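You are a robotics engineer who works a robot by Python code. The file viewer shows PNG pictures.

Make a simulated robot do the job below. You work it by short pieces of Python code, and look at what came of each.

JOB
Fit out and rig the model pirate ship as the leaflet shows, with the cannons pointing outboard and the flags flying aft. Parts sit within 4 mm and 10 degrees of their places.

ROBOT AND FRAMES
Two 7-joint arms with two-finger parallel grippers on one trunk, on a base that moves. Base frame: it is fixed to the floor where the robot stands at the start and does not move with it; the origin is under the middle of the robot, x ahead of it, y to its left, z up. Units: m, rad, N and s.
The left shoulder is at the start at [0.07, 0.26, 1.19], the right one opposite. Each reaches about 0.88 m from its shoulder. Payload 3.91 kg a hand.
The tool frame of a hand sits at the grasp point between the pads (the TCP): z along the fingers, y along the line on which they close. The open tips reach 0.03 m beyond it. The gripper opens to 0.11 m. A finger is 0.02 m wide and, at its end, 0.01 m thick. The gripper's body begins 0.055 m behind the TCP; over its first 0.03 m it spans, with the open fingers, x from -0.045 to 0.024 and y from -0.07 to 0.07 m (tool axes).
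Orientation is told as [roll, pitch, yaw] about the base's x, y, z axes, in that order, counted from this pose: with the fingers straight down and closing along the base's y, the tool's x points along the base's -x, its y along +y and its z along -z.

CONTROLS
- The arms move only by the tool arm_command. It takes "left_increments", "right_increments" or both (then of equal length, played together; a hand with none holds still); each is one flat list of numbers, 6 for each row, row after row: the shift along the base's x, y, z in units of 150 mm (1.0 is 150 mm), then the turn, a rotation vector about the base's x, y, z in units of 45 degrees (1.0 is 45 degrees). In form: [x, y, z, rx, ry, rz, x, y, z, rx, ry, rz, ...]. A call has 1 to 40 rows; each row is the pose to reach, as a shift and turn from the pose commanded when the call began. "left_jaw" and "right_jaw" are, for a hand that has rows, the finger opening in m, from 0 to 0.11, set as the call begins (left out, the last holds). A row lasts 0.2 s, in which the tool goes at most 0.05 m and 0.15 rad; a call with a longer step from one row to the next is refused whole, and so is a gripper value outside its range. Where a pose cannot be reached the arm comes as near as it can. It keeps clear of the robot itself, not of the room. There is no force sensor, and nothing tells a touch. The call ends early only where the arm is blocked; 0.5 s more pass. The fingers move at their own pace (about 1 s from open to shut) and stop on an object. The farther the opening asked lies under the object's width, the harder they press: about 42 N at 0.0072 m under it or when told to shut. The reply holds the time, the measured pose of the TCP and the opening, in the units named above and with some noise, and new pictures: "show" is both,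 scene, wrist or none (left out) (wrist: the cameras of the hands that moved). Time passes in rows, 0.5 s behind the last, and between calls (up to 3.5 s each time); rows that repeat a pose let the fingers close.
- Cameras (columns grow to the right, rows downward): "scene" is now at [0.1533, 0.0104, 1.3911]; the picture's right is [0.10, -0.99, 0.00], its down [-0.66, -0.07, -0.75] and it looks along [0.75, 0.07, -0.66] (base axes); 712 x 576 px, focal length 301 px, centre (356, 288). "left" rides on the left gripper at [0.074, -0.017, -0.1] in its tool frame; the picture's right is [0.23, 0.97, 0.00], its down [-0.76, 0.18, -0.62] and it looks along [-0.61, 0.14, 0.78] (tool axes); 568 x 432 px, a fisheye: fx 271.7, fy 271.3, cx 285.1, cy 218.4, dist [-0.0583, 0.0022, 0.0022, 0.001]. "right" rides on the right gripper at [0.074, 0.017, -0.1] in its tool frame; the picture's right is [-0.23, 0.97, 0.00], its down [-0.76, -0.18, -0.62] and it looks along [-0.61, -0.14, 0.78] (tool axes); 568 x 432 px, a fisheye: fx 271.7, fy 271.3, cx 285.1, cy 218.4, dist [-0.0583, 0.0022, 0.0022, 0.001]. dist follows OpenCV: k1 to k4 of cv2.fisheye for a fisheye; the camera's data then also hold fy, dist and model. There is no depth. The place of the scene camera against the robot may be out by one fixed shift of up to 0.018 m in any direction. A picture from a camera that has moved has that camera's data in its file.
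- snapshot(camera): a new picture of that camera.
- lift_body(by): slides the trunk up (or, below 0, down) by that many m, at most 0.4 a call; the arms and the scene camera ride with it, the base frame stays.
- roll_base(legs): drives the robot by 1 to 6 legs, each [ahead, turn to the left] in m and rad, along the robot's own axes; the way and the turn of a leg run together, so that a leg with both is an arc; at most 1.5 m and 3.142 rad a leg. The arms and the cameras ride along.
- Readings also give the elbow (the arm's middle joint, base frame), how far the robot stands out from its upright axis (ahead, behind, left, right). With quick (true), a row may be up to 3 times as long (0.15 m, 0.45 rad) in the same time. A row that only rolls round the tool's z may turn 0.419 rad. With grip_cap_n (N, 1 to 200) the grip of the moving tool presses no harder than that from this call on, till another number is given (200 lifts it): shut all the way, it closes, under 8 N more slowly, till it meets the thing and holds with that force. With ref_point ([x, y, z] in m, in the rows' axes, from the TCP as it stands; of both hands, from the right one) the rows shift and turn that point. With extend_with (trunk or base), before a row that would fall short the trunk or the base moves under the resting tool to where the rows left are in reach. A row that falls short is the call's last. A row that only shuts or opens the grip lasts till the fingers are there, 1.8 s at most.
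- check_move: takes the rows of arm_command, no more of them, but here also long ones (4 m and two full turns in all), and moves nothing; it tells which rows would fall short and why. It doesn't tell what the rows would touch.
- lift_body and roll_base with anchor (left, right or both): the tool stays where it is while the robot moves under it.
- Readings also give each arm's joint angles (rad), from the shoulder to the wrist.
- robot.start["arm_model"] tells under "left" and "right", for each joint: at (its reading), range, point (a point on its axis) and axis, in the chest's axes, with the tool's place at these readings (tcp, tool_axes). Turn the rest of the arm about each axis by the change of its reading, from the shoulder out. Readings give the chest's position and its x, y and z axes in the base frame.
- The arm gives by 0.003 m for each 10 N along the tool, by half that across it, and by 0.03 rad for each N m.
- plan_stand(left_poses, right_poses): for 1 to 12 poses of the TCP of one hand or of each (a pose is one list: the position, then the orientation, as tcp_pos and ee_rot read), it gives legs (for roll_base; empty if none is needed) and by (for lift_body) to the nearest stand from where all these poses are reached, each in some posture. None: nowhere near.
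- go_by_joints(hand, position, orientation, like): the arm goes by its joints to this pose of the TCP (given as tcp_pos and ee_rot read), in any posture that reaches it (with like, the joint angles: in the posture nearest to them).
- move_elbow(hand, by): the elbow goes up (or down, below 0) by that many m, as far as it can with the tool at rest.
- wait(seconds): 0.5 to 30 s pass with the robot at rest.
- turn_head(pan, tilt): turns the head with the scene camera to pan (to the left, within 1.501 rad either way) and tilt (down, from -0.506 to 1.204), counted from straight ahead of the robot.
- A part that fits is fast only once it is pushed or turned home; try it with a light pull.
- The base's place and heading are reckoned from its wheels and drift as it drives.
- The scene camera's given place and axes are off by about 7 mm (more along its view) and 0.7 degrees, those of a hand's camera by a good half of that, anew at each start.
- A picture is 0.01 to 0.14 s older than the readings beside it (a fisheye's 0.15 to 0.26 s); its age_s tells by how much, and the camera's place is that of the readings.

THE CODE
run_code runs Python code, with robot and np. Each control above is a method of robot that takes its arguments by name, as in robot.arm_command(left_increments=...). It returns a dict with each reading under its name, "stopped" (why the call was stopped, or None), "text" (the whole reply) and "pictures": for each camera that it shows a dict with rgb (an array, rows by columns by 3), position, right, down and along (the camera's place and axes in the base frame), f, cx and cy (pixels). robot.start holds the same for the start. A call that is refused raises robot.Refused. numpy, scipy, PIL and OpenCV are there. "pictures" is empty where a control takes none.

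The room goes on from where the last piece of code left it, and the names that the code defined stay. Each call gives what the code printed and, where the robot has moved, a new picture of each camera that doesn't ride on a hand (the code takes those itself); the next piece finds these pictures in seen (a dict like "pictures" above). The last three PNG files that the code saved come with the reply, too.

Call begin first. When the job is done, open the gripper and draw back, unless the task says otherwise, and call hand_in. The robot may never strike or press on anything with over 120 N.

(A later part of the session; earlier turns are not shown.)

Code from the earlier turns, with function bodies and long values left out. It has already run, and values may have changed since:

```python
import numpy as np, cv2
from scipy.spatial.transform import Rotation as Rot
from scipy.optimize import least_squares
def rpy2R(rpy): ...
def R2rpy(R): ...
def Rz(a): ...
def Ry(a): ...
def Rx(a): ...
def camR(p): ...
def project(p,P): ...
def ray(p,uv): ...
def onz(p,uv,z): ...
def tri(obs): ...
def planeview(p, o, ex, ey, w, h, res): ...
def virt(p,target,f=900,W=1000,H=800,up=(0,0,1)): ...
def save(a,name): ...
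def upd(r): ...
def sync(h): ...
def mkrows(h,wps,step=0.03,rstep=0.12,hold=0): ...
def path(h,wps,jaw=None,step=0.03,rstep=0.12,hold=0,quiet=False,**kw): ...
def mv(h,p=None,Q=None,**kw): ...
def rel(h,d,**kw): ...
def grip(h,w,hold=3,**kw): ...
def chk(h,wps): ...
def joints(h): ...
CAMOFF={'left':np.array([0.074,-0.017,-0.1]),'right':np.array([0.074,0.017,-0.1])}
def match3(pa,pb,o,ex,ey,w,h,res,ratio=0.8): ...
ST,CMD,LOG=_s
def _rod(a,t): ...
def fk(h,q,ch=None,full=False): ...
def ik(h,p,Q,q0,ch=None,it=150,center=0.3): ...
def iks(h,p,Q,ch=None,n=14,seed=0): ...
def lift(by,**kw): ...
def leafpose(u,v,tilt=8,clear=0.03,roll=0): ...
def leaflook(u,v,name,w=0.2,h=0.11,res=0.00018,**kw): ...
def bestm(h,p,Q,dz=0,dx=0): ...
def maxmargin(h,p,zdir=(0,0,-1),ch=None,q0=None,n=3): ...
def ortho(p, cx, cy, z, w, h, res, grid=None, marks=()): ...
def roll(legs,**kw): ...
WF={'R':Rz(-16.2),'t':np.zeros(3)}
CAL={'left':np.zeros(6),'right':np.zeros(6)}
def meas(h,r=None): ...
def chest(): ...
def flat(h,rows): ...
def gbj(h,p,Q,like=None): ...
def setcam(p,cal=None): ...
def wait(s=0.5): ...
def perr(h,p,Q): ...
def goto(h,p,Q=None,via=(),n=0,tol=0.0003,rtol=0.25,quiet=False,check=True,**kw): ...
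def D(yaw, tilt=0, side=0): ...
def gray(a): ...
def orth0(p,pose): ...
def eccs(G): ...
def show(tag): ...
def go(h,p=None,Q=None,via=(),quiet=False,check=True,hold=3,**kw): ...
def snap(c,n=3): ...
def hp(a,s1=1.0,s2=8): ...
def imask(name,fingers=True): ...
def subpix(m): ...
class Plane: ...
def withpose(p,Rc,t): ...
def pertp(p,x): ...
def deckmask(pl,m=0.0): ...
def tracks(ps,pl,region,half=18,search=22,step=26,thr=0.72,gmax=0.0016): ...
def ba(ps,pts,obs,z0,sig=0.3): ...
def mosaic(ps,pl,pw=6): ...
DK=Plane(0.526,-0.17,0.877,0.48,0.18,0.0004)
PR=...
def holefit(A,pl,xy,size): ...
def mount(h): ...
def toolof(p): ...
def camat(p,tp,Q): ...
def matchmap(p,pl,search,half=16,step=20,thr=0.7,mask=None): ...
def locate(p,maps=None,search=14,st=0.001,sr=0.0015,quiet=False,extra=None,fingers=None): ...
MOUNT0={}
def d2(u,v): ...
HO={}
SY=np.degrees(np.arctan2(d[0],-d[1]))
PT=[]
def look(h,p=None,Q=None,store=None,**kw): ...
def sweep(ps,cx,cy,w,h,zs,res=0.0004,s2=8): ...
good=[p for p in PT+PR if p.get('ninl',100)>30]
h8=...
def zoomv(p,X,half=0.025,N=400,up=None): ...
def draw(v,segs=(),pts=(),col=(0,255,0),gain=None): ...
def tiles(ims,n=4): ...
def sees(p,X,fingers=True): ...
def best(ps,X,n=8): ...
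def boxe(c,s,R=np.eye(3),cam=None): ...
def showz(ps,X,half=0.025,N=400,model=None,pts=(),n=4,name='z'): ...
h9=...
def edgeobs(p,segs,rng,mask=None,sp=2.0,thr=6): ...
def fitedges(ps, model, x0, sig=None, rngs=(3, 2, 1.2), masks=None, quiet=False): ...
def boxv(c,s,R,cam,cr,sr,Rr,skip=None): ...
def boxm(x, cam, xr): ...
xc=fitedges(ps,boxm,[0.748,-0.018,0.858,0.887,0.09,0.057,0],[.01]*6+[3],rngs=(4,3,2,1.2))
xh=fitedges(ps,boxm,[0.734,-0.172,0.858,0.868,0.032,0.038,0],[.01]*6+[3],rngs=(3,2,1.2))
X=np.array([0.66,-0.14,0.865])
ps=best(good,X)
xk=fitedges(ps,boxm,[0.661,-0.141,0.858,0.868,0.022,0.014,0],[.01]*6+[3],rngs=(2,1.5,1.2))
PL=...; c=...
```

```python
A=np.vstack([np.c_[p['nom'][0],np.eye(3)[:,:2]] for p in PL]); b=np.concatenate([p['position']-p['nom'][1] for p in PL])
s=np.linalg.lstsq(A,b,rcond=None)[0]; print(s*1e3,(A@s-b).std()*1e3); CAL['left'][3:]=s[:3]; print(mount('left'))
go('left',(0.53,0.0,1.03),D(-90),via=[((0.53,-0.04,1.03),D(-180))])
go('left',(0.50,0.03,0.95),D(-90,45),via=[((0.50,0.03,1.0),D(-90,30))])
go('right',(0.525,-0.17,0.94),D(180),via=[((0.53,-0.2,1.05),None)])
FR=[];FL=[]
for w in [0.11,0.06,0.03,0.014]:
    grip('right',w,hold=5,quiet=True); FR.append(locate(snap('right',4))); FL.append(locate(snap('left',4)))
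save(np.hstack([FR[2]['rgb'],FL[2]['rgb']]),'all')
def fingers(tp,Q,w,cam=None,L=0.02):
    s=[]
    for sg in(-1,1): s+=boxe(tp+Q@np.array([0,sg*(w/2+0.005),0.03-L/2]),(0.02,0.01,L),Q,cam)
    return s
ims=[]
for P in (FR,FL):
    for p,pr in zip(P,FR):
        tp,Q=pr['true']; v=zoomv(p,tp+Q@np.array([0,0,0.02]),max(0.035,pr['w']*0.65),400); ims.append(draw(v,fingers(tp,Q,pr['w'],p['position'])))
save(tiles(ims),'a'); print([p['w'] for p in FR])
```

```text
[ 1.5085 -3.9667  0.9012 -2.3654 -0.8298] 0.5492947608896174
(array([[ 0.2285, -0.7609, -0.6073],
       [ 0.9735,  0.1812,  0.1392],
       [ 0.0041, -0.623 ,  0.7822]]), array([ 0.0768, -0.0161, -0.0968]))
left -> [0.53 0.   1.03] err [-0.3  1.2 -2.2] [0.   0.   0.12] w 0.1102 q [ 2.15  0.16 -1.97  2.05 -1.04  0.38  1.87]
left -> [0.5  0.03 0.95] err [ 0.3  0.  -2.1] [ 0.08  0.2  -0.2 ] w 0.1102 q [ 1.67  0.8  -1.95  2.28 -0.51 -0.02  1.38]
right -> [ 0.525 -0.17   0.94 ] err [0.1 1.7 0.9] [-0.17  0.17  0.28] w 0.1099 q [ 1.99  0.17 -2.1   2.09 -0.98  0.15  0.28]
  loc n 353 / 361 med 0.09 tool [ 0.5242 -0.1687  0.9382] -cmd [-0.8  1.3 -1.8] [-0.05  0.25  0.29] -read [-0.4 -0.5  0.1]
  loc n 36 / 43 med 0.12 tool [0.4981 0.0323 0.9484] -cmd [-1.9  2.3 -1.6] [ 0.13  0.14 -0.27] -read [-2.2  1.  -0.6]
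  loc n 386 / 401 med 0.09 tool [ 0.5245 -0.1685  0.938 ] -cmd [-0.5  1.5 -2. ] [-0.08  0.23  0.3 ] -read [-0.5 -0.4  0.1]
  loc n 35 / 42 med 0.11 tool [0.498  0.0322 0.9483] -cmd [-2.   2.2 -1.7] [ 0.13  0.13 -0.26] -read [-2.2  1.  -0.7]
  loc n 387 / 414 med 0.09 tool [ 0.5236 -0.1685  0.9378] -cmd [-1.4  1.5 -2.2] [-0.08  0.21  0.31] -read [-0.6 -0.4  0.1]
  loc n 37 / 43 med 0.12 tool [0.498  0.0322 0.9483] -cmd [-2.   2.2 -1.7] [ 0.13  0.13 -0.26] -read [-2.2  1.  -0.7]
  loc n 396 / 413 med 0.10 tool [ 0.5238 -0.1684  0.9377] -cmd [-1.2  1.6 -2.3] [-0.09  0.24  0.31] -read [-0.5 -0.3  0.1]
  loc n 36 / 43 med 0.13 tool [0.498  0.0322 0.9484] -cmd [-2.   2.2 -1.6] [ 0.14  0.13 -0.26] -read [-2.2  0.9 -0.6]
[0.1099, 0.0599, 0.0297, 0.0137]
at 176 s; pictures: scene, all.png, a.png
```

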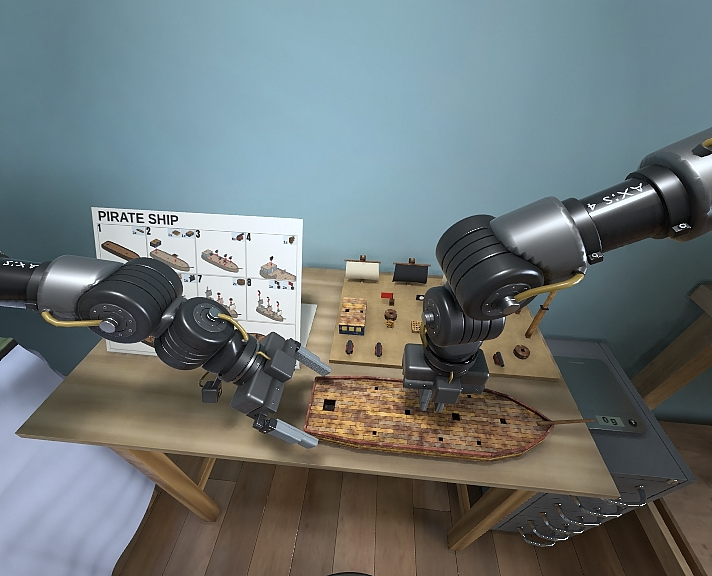

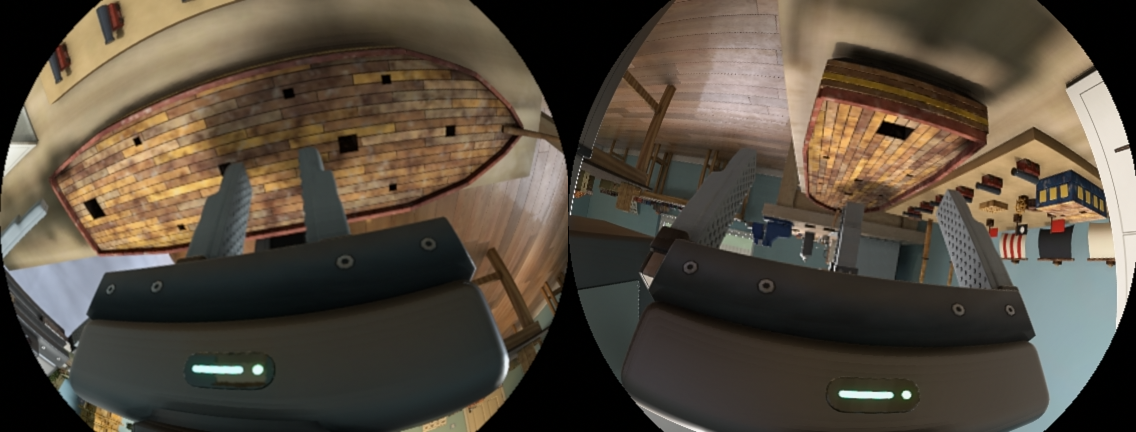

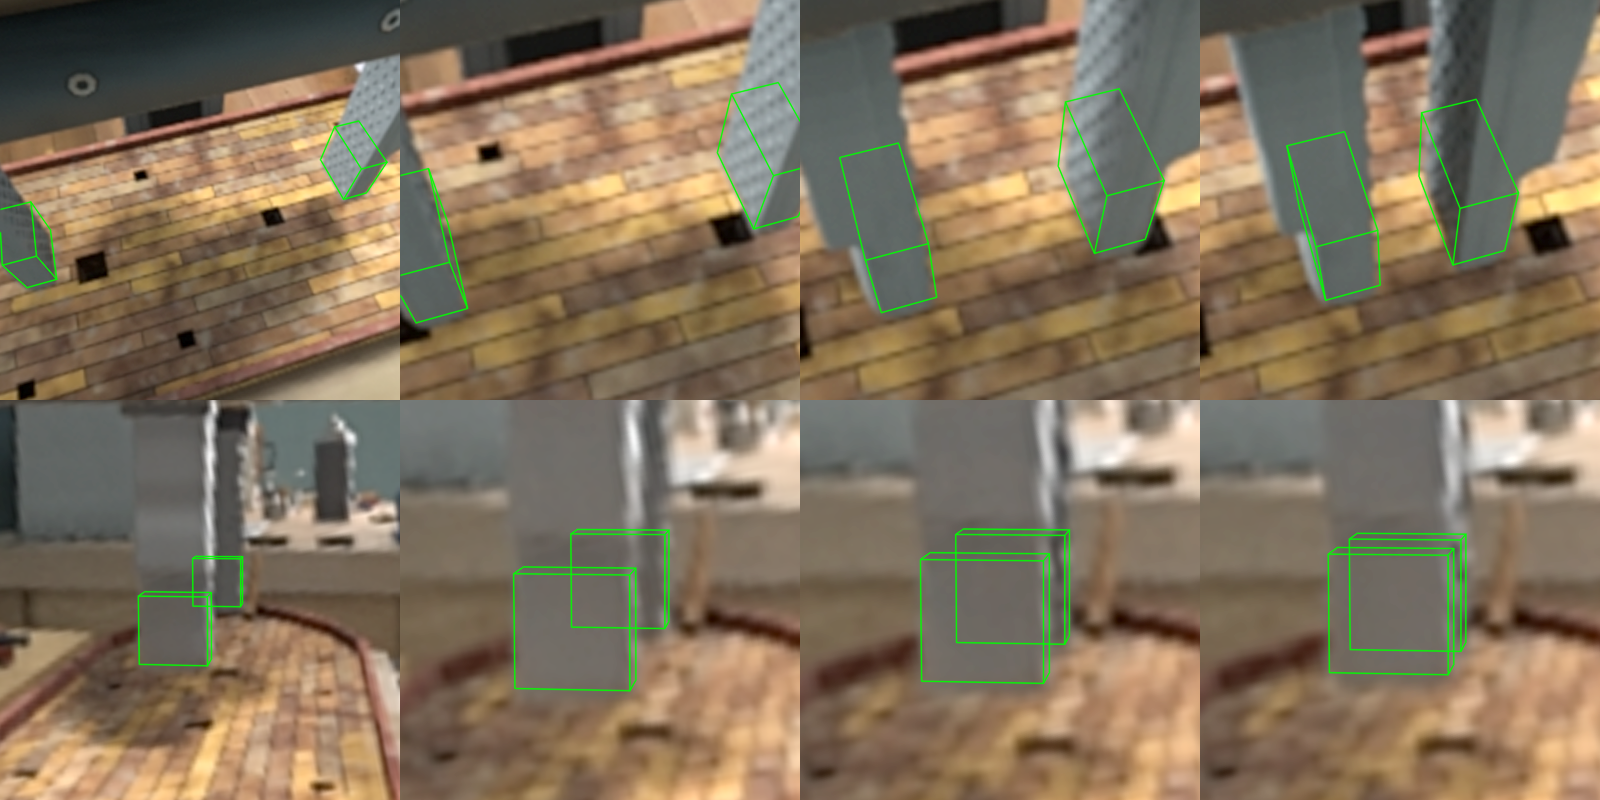

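```python
full=lambda n:(lambda m:(cv2.circle(m,(285,218),278,255,-1),m)[1])(np.zeros((432,568),np.uint8))
def fm(pr):
    tp,Q=pr['true']; w=pr['w']
    def model(x,cam,xr):
        s=[]
        for sg in(-1,1):
            f=lambda x:(tp+Q@np.array([x[0],x[1]+sg*((w+x[3])/2+x[5]/2),0.03+x[2]-0.008]),(x[4],x[5],0.016),Q)
            s+=boxv(*f(x),cam,*f(xr),skip=lambda a,sb,sd:a!=2 and sd==-1)
        return s
    return model
ms={tuple(p['position']):fm(pr) for P in (FR,FL) for p,pr in zip(P,FR)}
xf=fitedges(FR+FL,lambda x,c,xr:ms[tuple(c)](x,c,xr),[0,0,0.0015,0,0.02,0.01],[0.003]*6,rngs=(2,1.5,1.2),masks=[full(0)]*8)
ims=[]
for p,pr in [(FR[2],FR[2]),(FR[3],FR[3]),(FL[3],FR[3])]:
    tp,Q=pr['true']; v=zoomv(p,tp+Q@np.array([0,0,0.025]),0.032,520); ims.append((draw(v),draw(v,fm(pr)(xf,p['position'],xf))))
save(np.hstack([np.vstack(i) for i in ims]),'a')
```

```text
fit n 414 rms 0.92 [0.0001 0.0001 0.0037 0.0027 0.0199 0.0089] sd [0.05 0.03 0.11 0.07 0.08 0.06]
at 176 s; pictures: a.png
```

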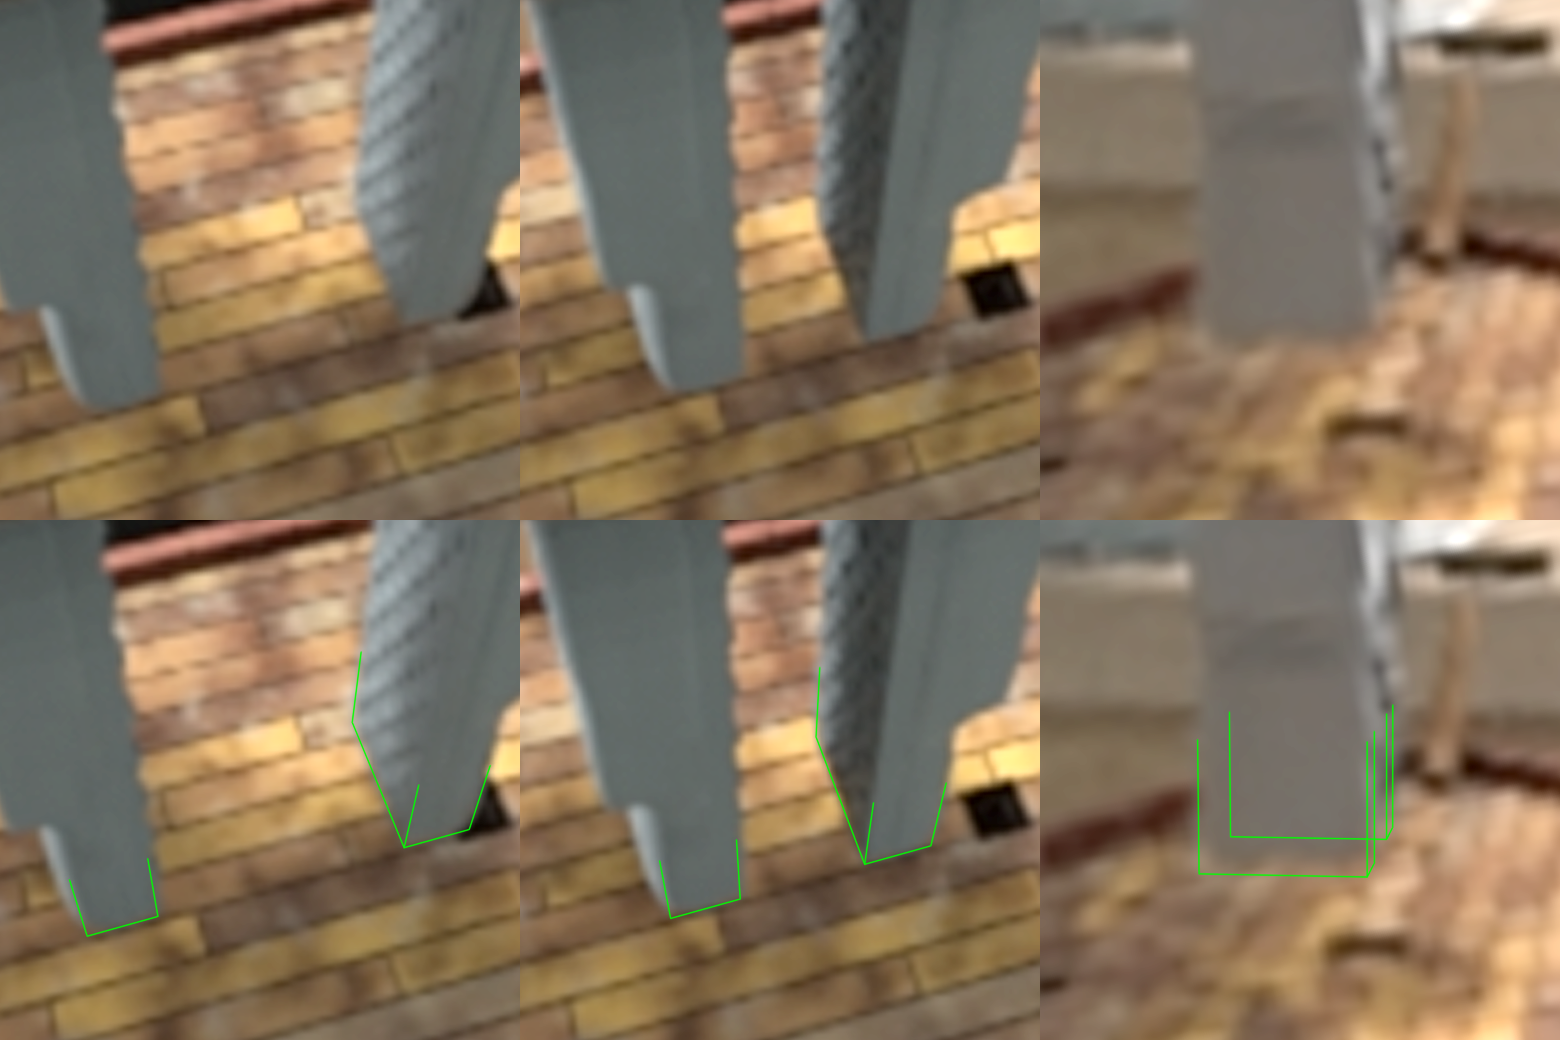

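```python
TIP=0.0325; ZT=0.8586; ZD=DK.z
go('right',(0.55,-0.25,1.1),D(180),jaw=0.11)
go('left',(0.48,0.25,1.25),D(-90),via=[((0.50,0.03,1.05),D(-90,20)),((0.50,0.08,1.2),D(-90))])
def rereg(qs):
    # correct the work frame so that the readings agree with the located pictures
    yaw=np.mean([Rot.from_matrix(camR(q)@camR(setcam(dict(q))).T).as_rotvec()[2] for q in qs])
    Rc=Rz(np.degrees(yaw)); t=np.mean([q['position']-Rc@setcam(dict(q))['position'] for q in qs],0); t[2]=0
    WF['R']=Rc@WF['R']; WF['t']=Rc@WF['t']+t
    for h in CMD: CMD[h]=(Rc@CMD[h][0]+t,Rc@CMD[h][1])
    print('rereg yaw %.2f shift at ship'%np.degrees(yaw),np.round((Rc@HO['main']+t-HO['main'])*1e3,1))
roll([[0,np.radians(10)]])
qs=[]
for p,Q in [((0.53,-0.12,1.0),D(180)),((0.55,-0.1,0.97),D(230))]:
    go('right',p,Q); qs.append(locate(snap('right'),search=36,st=0.01,sr=0.02))
rereg(qs); print(chest())
```

```text
right -> [ 0.55 -0.25  1.1 ] err [-0.2  0.4  2.2] [ 0.11 -0.06  0.39] w 0.1096 q [ 2.35  0.42 -2.07  2.06 -1.1   0.55  0.02]
left -> [0.48 0.25 1.25] err [ 1.9 -0.6 -0.1] [-0.11  0.11 -0.17] w 0.1102 q [ 2.84  0.67 -2.25  2.03 -1.43  0.92  1.08]
roll None [0.1156, -0.0452, 0.455] [0.315, 0.4165, 1.2483] [0.5982, -0.001, 1.102]
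right -> [ 0.53 -0.12  1.  ] err [-0.6 -0.6 -1.3] [ 0.    0.06 -0.07] w 0.1096 q [ 2.13  0.27 -2.04  2.19 -1.02  0.27  0.47]
  loc n 408 / 420 med 0.09 tool [ 0.5276 -0.1203  0.9974] -cmd [-2.4 -0.3 -2.6] [-0.    0.21 -0.18] -read [ 1.   0.9 -2. ]
right -> [ 0.55 -0.1   0.97] err [-1.2 -0.4 -0.3] [0.32 0.11 0.07] w 0.1096 q [ 2.07  0.21 -2.11  2.08 -0.96  0.23 -0.46]
  loc n 261 / 268 med 0.08 tool [ 0.5476 -0.1001  0.9682] -cmd [-2.4 -0.1 -1.8] [0.42 0.17 0.  ] -read [ 0.2  0.6 -1. ]
rereg yaw -0.05 shift at ship [0.6 0.8 0. ]
(array([ 0.1005, -0.0716,  1.1889]), array([[ 0.985 , -0.1726,  0.0001],
       [ 0.1726,  0.985 , -0.    ],
       [-0.0001,  0.    ,  1.    ]]))
at 187 s; pictures: scene
```

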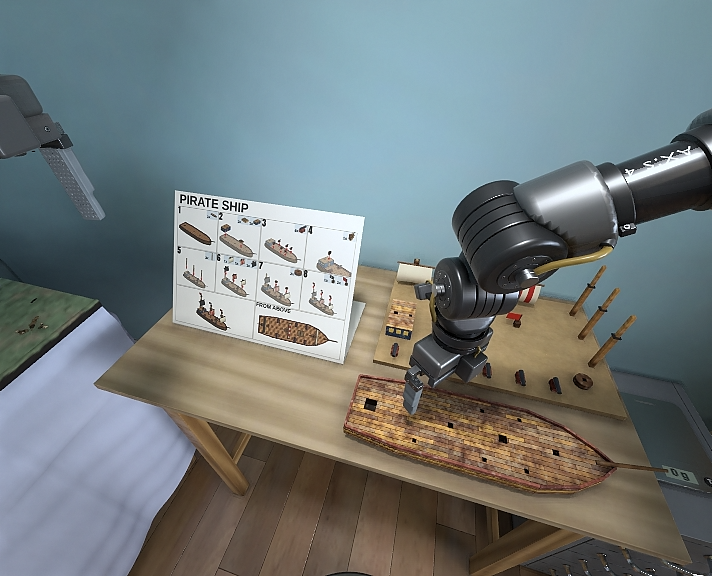

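```python
upd(robot.turn_head(pan=-0.25,tilt=0.8))
q=look('right',(0.70,-0.13,0.96),D(270),PT,via=[((0.6,-0.12,1.0),None)])
q=look('right',(0.72,-0.12,0.95),D(180),PT)
q=look('right',(0.72,-0.08,0.96),D(90),PT)
q=look('right',(0.7467,-0.0172,0.95),D(90.3),PT,jaw=0.104); print(joints('right'))
save(np.vstack([np.hstack([p['rgb'][:300] for p in PT[i:i+2]]) for i in (12,14)]),'all')
```

```text
loc n 203 / 217 med 0.11 tool [ 0.6986 -0.1306  0.9565] -cmd [-1.4 -0.6 -3.5] [0.32 0.18 0.16] -read [-0.1 -0.5  1.3]
  loc n 0 / 0 med nan tool [ 0.7186 -0.1199  0.9484] -cmd [-1.4  0.1 -1.6] [ 0.26 -0.   -0.17] -read [0. 0. 0.]
  loc n 171 / 184 med 0.10 tool [ 0.7187 -0.0791  0.9588] -cmd [-1.3  0.9 -1.2] [-0.13 -0.14 -0.02] -read [-1.9 -0.   0.4]
  loc n 44 / 52 med 0.11 tool [ 0.7466 -0.0165  0.947 ] -cmd [-0.1  0.7 -3. ] [-0.15  0.08 -0.25] -read [-0.2  1.4 -0.8]
[ 1.791 -0.14  -2.18   0.827 -1.227  0.586  1.175]
at 199 s; pictures: scene, all.png
```

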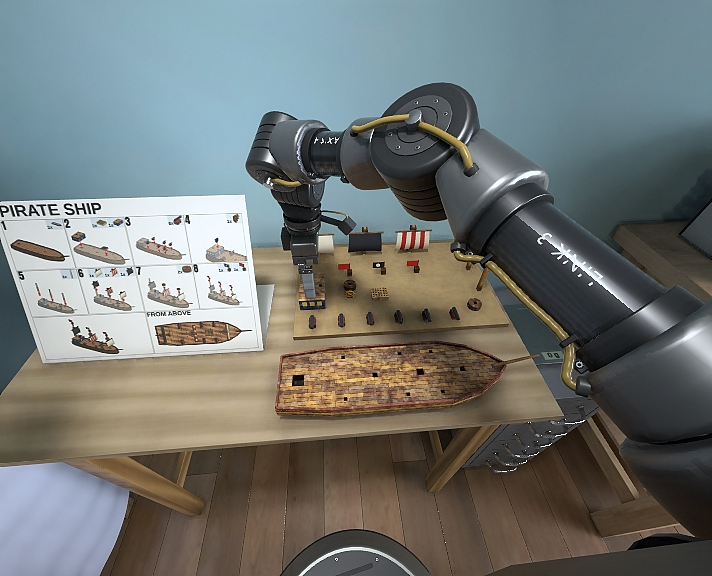

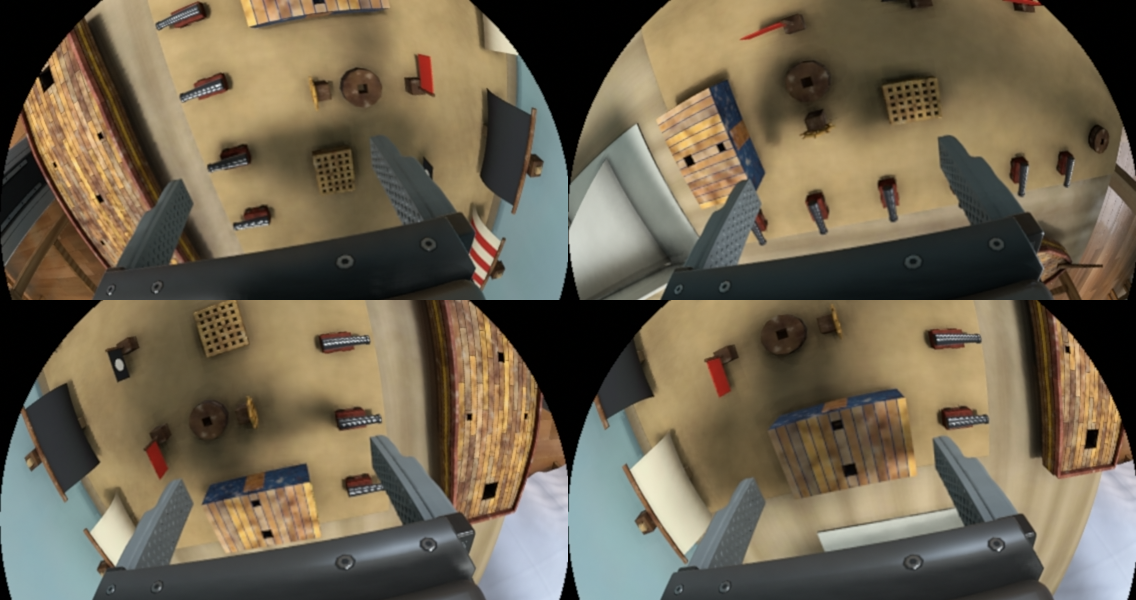

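```python
good=[p for p in PT+PR if p.get('ninl',100)>30]
X=np.array([0.7467,-0.0172,0.88]); ps=best(good,X)
xc=fitedges(ps,boxm,xc,[.01]*6+[3],rngs=(2,1.2))
print(sweep([PT[2],PT[15],PT[14]],0.7467,-0.012,0.025,0.06,np.arange(0.885,0.893,0.0002),res=0.0003)[0])
RF=Plane(0.7467,-0.0172,xc[3],0.08,0.11,0.0003); RF.img=mosaic([PT[2],PT[15]],RF)
print('mizzen',holefit(RF.img,RF,(0.7467,-0.003),0.0088),'wheel',holefit(RF.img,RF,(0.7467,-0.036),0.006))
HT=Plane(0.737,-0.172,0.8673,0.06,0.06,0.0002); HT.img=mosaic([PT[12],PT[14],PT[1],PT[7]],HT)
g=HT.img.astype(float).sum(-1); from scipy import ndimage as ndi
b=ndi.gaussian_filter(g,15)-ndi.gaussian_filter(g,2); lab,n=ndi.label(b>0.45*b.max()); cs=np.array(ndi.center_of_mass(b,lab,range(1,n+1))); P=HT.pt(cs[:,1],cs[:,0]); print(n); print(P[:,:2])
save(np.hstack([cv2.resize(RF.img,(436,600)),cv2.resize(HT.img,(600,600))]),'a')
```

```text
fit n 1322 rms 0.80 [ 0.7458 -0.0174  0.8592  0.8894  0.088   0.0559  0.3552] sd [ 0.03  0.02  0.06  0.04  0.06  0.03 28.48]
[0.8906 0.8481 2.    ]
mizzen (array([ 0.7462, -0.0035,  0.8894]), array([0.0088, 0.0089])) wheel (array([ 0.7459, -0.0364,  0.8894]), array([0.0071, 0.006 ]))
30
[[ 0.7479 -0.1752]
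 [ 0.7478 -0.1572]
 [ 0.7479 -0.1632]
 [ 0.7479 -0.1812]
 [ 0.7479 -0.1872]
 [ 0.7477 -0.1692]
 [ 0.7423 -0.1632]
 [ 0.7424 -0.1813]
 [ 0.7424 -0.1873]
 [ 0.7423 -0.169 ]
 [ 0.7423 -0.1752]
 [ 0.7421 -0.1573]
 [ 0.7367 -0.1572]
 [ 0.7367 -0.1631]
 [ 0.7367 -0.1751]
 [ 0.7367 -0.1814]
 [ 0.7367 -0.1872]
 [ 0.7366 -0.1693]
 [ 0.7311 -0.1812]
 [ 0.731  -0.1693]
 [ 0.731  -0.1751]
 [ 0.731  -0.1872]
 [ 0.7309 -0.1573]
 [ 0.7308 -0.1632]
 [ 0.7255 -0.1632]
 [ 0.7254 -0.1692]
 [ 0.7255 -0.1873]
 [ 0.7254 -0.1573]
 [ 0.7254 -0.1752]
 [ 0.7253 -0.1812]]
at 199 s; pictures: a.png
```

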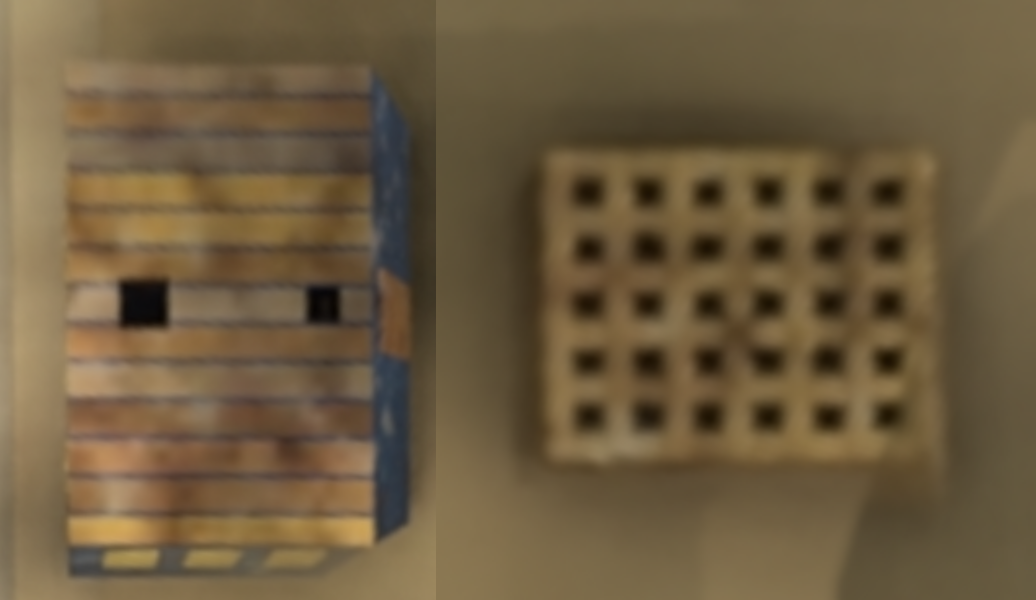

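```python
h10=r'''
def rerr(Q,Qt): return np.degrees(Rot.from_matrix(Q@Qt.T).as_rotvec())
def adopt(q):
    # take the located pose as the commanded one
    CMD[q['name']]=(q['true'][0].copy(),q['true'][1].copy())
def servo(h,p,Q,loc=None,tol=(0.0004,0.0004,0.001),rtol=0.35,n=6,quiet=False):
    loc=loc or (lambda:locate(snap(h,3),quiet=True)); p=np.array(p,float); hist=[]
    for i in range(n+1):
        q=loc(); tp,Qt=q['true']; e=tp-p; er=rerr(Qt,Q)
        if not quiet: print('  servo',i,'n',q.get('ninl'),np.round(e*1e3,2),np.round(er,2))
        if (np.all(np.abs(e)<tol) and np.abs(er).max()<rtol) or i==n: break
        g=1.0 if i==0 else 0.7
        if np.abs(e).max()>0.008: raise RuntimeError('servo error too large')
        mv(h,CMD[h][0]-g*e,Rot.from_rotvec(-np.radians(er)*g).as_matrix()@CMD[h][1],hold=3,quiet=True)
    return q
'''
open('h10.py','w').write(h10); exec(h10)
RF.G=hp(RF.img); RF.mask=np.zeros((RF.ny,RF.nx),np.uint8); a=np.round(RF.px(np.array([[0.789,0.0095,0],[0.703,-0.044,0]]))).astype(int); RF.mask[a[0,1]:a[1,1],a[0,0]:a[1,0]]=255
adopt(PT[-1]); h='right'; Qg=D(90.3)
go(h,(0.746,-0.0173,0.93),Qg)
q=locate(snap(h),[DK,RF]); 
go(h,np.array((0.746,-0.0173,0.902))-(q['true'][0]-CMD[h][0]),Qg)
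q=servo(h,(0.746,-0.0173,0.902),Qg,loc=lambda:locate(snap(h),[DK,RF],quiet=True),tol=(0.0005,0.001,0.001))
a=q['rgb']
grip(h,0.0,hold=8,grip_cap_n=25)
q=locate(snap(h,4),[DK]); qg=q
save(np.hstack([a,q['rgb']]),'all')
```

```text
right -> [ 0.746  -0.0173  0.93  ] err [ 0.4 -0.4  4. ] [-0.06 -0.06  0.25] w 0.1037 q [ 1.77 -0.13 -2.17  0.85 -1.21  0.55  1.18]
  loc n 119 / 143 med 0.22 tool [ 0.7447 -0.0174  0.9316] -cmd [-1.3 -0.1  1.6] [-0.12  0.12  0.27] -read [-1.1 -0.3 -0.1]
right -> [ 0.7473 -0.0172  0.9004] err [ 1.4 -1.2  2.5] [-0.17  0.11  0.37] w 0.1037 q [ 1.71 -0.14 -2.18  0.81 -1.18  0.52  1.18]
  servo 0 n 82 [ 0.35 -0.31 -1.44] [-0.1   0.15  0.29]
  servo 1 n 84 [ 0.27 -0.92  0.98] [ 0.23 -0.08 -0.01]
right at [ 0.7469 -0.0173  0.9041] err mm [-0.1 -0.4  2.3] rot deg [ 0.01 -0.08  0.31] w 0.0871 t 204.9
  loc n 11 / 12 med 0.13 tool [ 0.7461 -0.0174  0.9038] -cmd [-0.9 -0.5  2. ] [ 0.06 -0.06  0.4 ] -read [-0.4 -0.5  0.5]
at 205 s; pictures: scene, all.png
```

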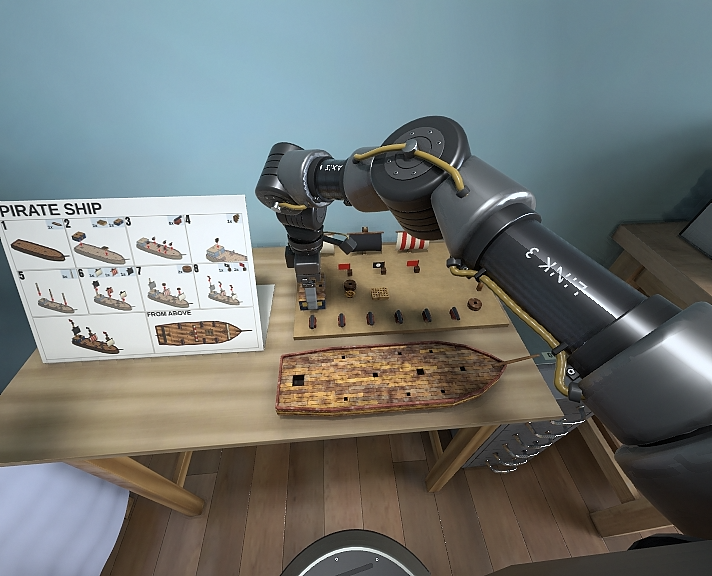

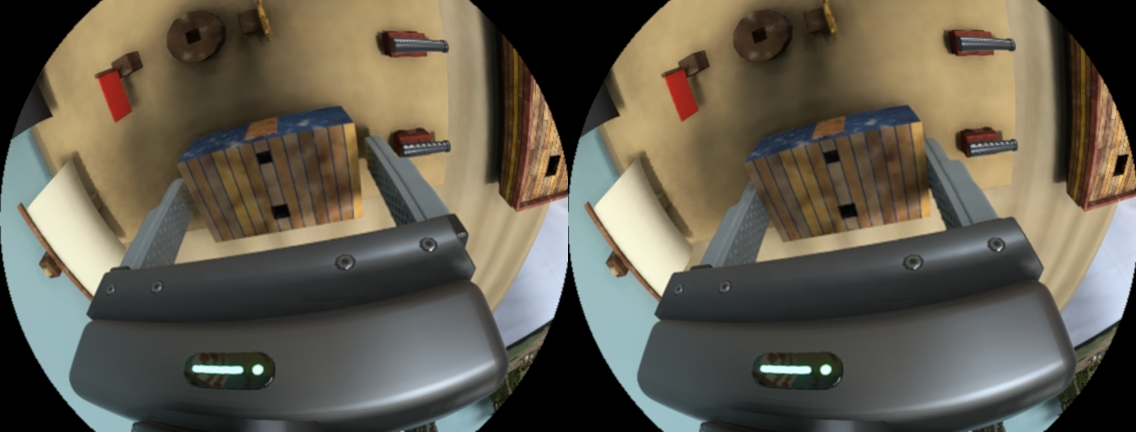

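```python
rel(h,(0,0,0.008),step=0.002,hold=2); q1=locate(snap(h,3),[DK])
rel(h,(0,0,0.03),step=0.006,hold=2); q2=locate(snap(h,3),[DK])
save(np.hstack([q1['rgb'],q2['rgb']]),'all')
s=snap('scene'); save(cv2.resize(s['rgb'][220:350,260:420],None,fx=5,fy=5,interpolation=cv2.INTER_CUBIC),'a')
```

```text
right at [ 0.7479 -0.0188  0.9125] err mm [ 0.9 -1.9  2.7] rot deg [ 0.01 -0.08  0.31] w 0.0871 t 206.2
  loc n 15 / 19 med 0.16 tool [ 0.7459 -0.0182  0.9111] -cmd [-1.1 -1.3  1.3] [ 0.   -0.08  0.3 ] -read [-1.1 -0.1 -0.9]
right at [ 0.7473 -0.0181  0.9412] err mm [ 0.3 -1.2  1.4] rot deg [ 0.01 -0.08  0.31] w 0.0871 t 207.7
  loc n 40 / 51 med 0.17 tool [ 0.7443 -0.0176  0.9395] -cmd [-2.6 -0.7 -0.4] [-0.02 -0.02  0.34] -read [-0.9 -0.5 -0.3]
at 208 s; pictures: scene, all.png, a.png
```

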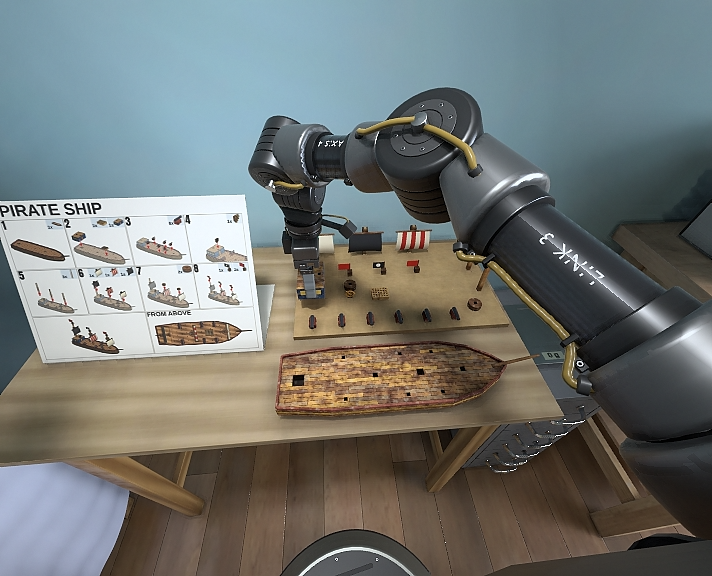

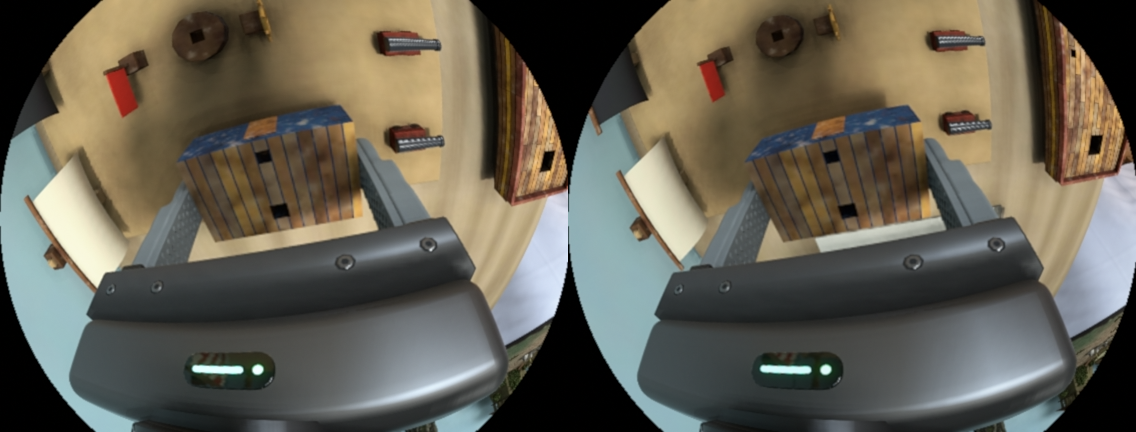

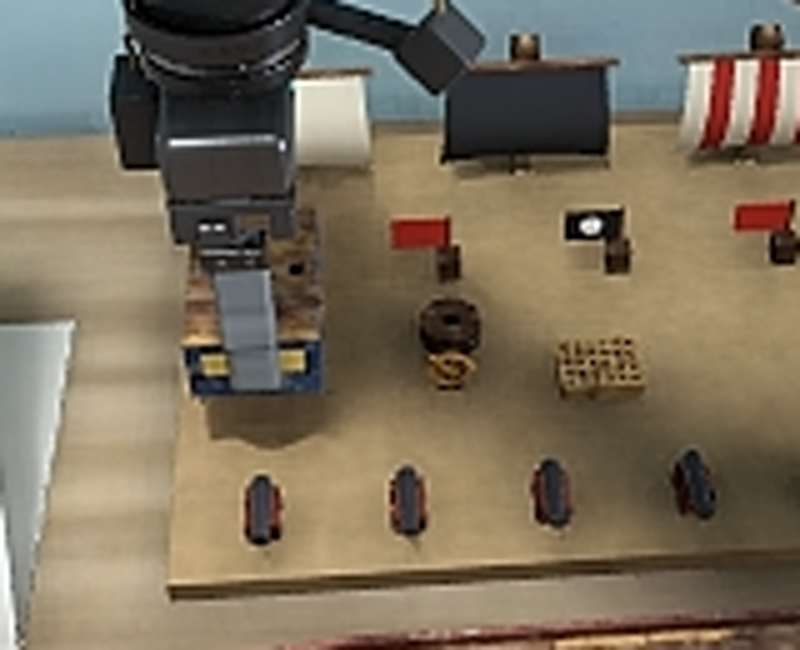

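```python
def inhand_map(q,pl,origin,yaw):
    r=locate(q,[pl],search=14,quiet=True,st=1,sr=1) 
    return r
def parthand(q,pl,origin,yaw,guess):
    # the camera against the part's own map; returns the part's origin and axes in the tool frame
    p=camat(q,*guess); p['nom']=(camR(p)@Rot.from_rotvec(CAL[q['name']][:3]).as_matrix().T,None); p['nom']=(p['nom'][0],p['position']-p['nom'][0]@CAL[q['name']][3:])
    r=locate(p,[pl],quiet=True,st=0.003,sr=0.01); tp,Q=r['true']; print('  part n',r['ninl'])
    return Q.T@(np.array(origin)-tp),Q.T@Rz(yaw)
go(h,(0.52,0.002,0.965),Qg,via=[((0.746,-0.0173,0.975),None)])
q=locate(snap(h,4),[DK])
cab_o=(0.7460,-0.0173,0.859)
ih=parthand(q,RF,cab_o,0.33,qg['true']); print(ih[0],rerr(Qg@ih[1],np.eye(3)))
ih0=parthand(qg,RF,cab_o,0.33,qg['true']); print(ih0[0],rerr(Qg@ih0[1],np.eye(3)))
chk('left',[((0.48,0.2,1.08),D(-90,35)),((0.49,0.115,0.955),D(-90,65))])
```

```text
right -> [0.52  0.002 0.965] err [ 3.  -2.8  1. ] [ 0.12 -0.23  0.02] w 0.087 q [ 1.88  0.   -1.82  1.88 -1.24  0.22  2.05]
  loc n 102 / 111 med 0.08 tool [ 0.5202 -0.0002  0.9652] -cmd [ 0.2 -2.2  0.2] [ 0.   -0.04  0.07] -read [-1.  -1.1  0.1]
  part n 77
[0.0001 0.0005 0.0437] [-0.4607  0.6977  0.7429]
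  part n 77
[0.0001 0.0005 0.0436] [-0.3523  0.7056  0.7733]
every row is in reach
at 210 s; pictures: scene
```

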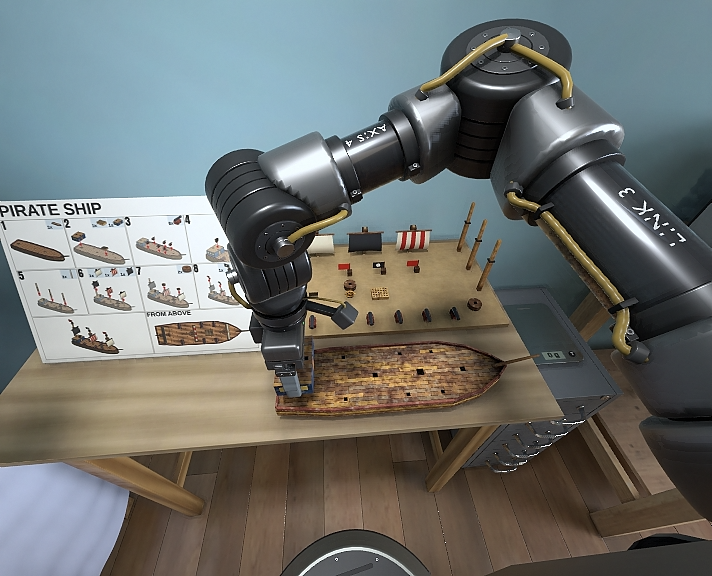

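```python
go('left',(0.49,0.115,0.955),D(-90,65),via=[((0.48,0.2,1.08),D(-90,35))])
l=locate(snap('left',4),[DK]); save(l,'left')
v=zoomv(l,(0.52,0.002,0.905),0.06,900); save(draw(v),'a')
```

```text
left -> [0.49  0.115 0.955] err [0.4 0.5 0.7] [0.31 0.07 0.2 ] w 0.1102 q [ 1.56  0.89 -2.02  2.08 -0.21  0.42  1.08]
  loc n 0 / 0 med nan tool [0.4887 0.1167 0.9571] -cmd [-1.3  1.7  2.1] [0.19 0.26 0.16] -read [0. 0. 0.]
at 214 s; pictures: scene, left.png, a.png
```

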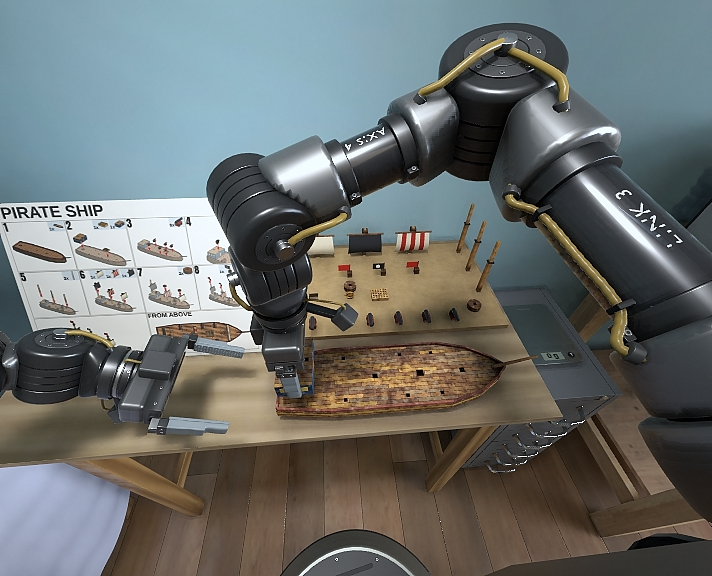

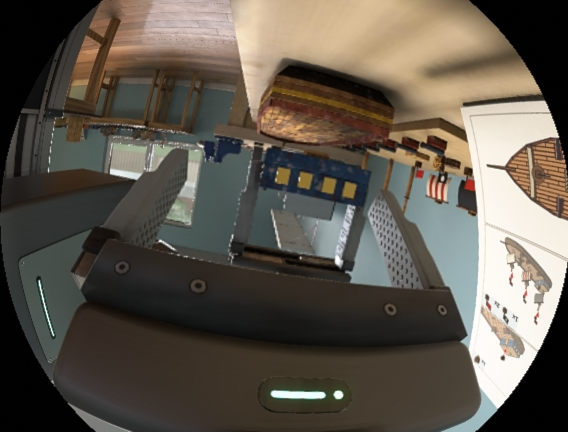

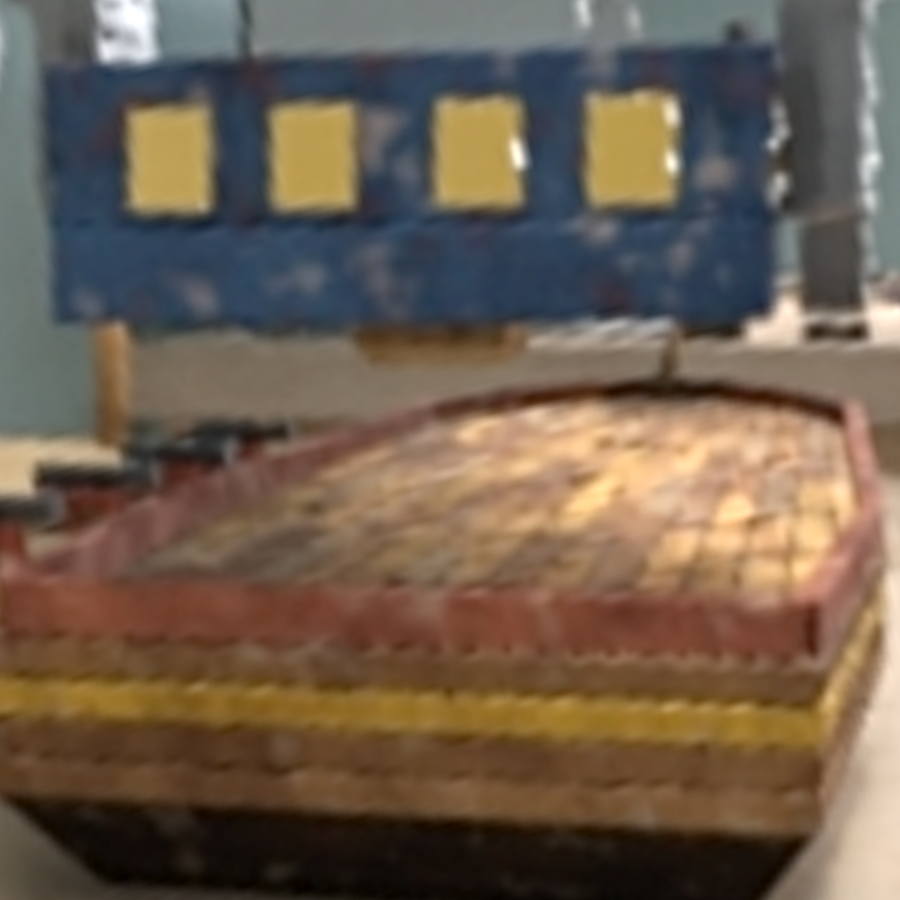

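```python
def toolpic(q,Q):
    # the picture as if the tool stood at the origin with axes Q
    return camat(q,np.zeros(3),Q)
tq=toolpic(q,D(90))
xi=fitedges([tq],boxm,[0,0,-0.0437,-0.0133,0.088,0.056,0],[.003,.003,.002,.002,1e-5,1e-5,3],rngs=(2,1.2),masks=[imask('right',False)])
v=zoomv(tq,(0,0,-0.02),0.06,600); A=draw(v,boxm(xi,tq['position'],xi))
TR=Plane(0.746,-0.0173,ZT,0.06,0.06,0.0001); B=TR.view(q)[0]
save(np.hstack([A,B]),'a'); save(q,'right')
```

```text
fit n 345 rms 0.71 [-0.0001  0.0004 -0.0471 -0.0141  0.088   0.056  -0.0599] sd [ 0.03  0.04  0.15  0.05  0.01  0.01 34.66]
at 214 s; pictures: a.png, right.png
```

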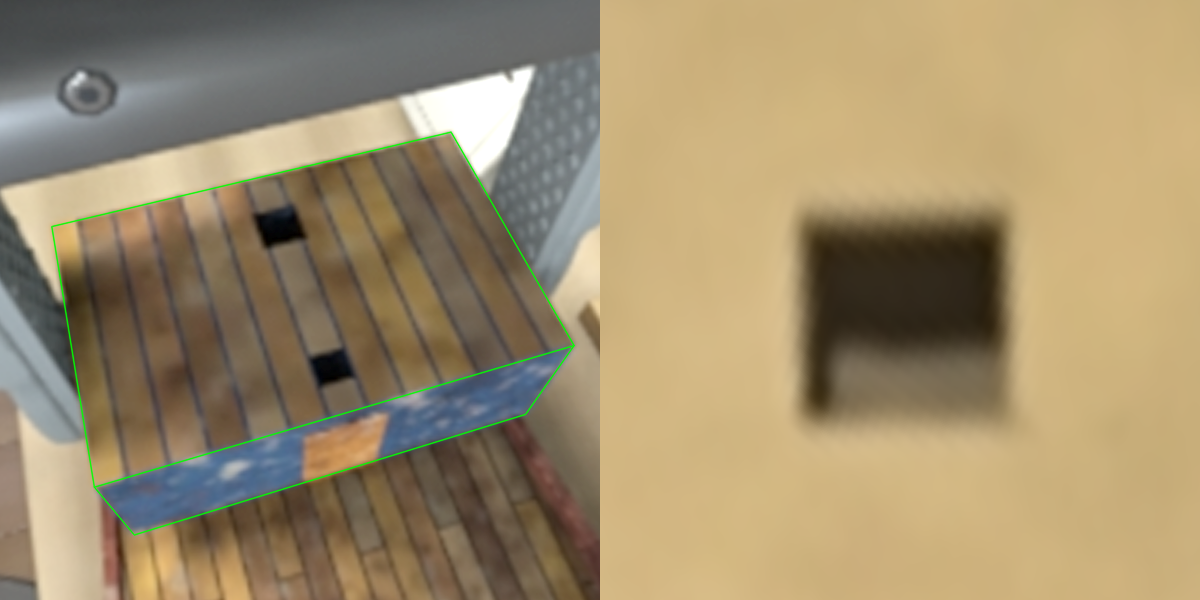

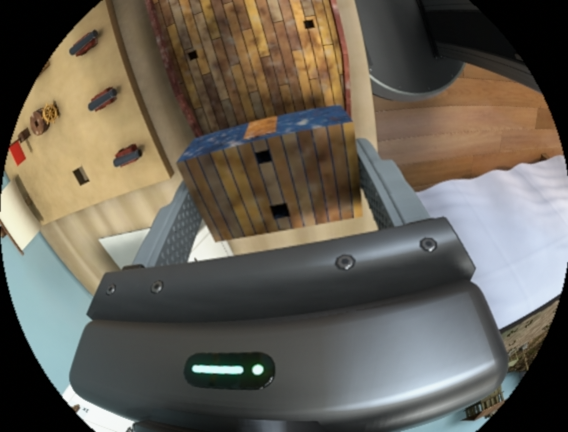

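```python
Qp=D(90+SY); T=np.array([HO['cabin'][0]+0.0001,HO['cabin'][1]-0.0004,ZD+0.0445])
adopt(q); go(h,T+[0,0,0.010],Qp,step=0.01)
q=servo(h,T+[0,0,0.009],Qp)
ims=[]
def obsv(X,half=0.06,N=520): 
    l=snap('left',3); return draw(zoomv(l,X,half,N))
ims.append(obsv((0.52,0.002,0.895)))
for dz in [-0.005,-0.004]:
    rel(h,(0,0,dz),step=0.0015,hold=3,quiet=True); q=locate(snap(h,3),quiet=True); print(q['ninl'],np.round((q['true'][0]-T)*1e3,2),rerr(q['true'][1],Qp))
    ims.append(obsv((0.52,0.002,0.895)))
save(tiles(ims,3),'a')
```

```text
right -> [0.5203 0.0016 0.9367] err [2.7 0.6 0.4] [ 0.12 -0.23  0.05] w 0.087 q [ 1.82 -0.02 -1.85  1.86 -1.23  0.16  2.04]
  servo 0 n 86 [-0.35  2.2   1.03] [ 0.07 -0.13  0.14]
  servo 1 n 89 [-0.67 -0.01  0.55] [ 0.04 -0.1   0.14]
  servo 2 n 88 [-1.53  0.32  0.13] [-0.01 -0.07  0.13]
  servo 3 n 87 [-0.32 -0.62  0.83] [ 0.05 -0.09  0.12]
  servo 4 n 87 [ 0.12 -0.5   0.36] [ 0.07  0.43 -0.4 ]
  servo 5 n 88 [-0.04 -0.33  0.06] [ 0.09 -0.08  0.15]
79 [ 0.36 -0.09  3.19] [0.0399 0.0175 0.1089]
77 [0.27 0.04 0.93] [-0.1005 -0.0839  0.0695]
at 223 s; pictures: scene, a.png
```

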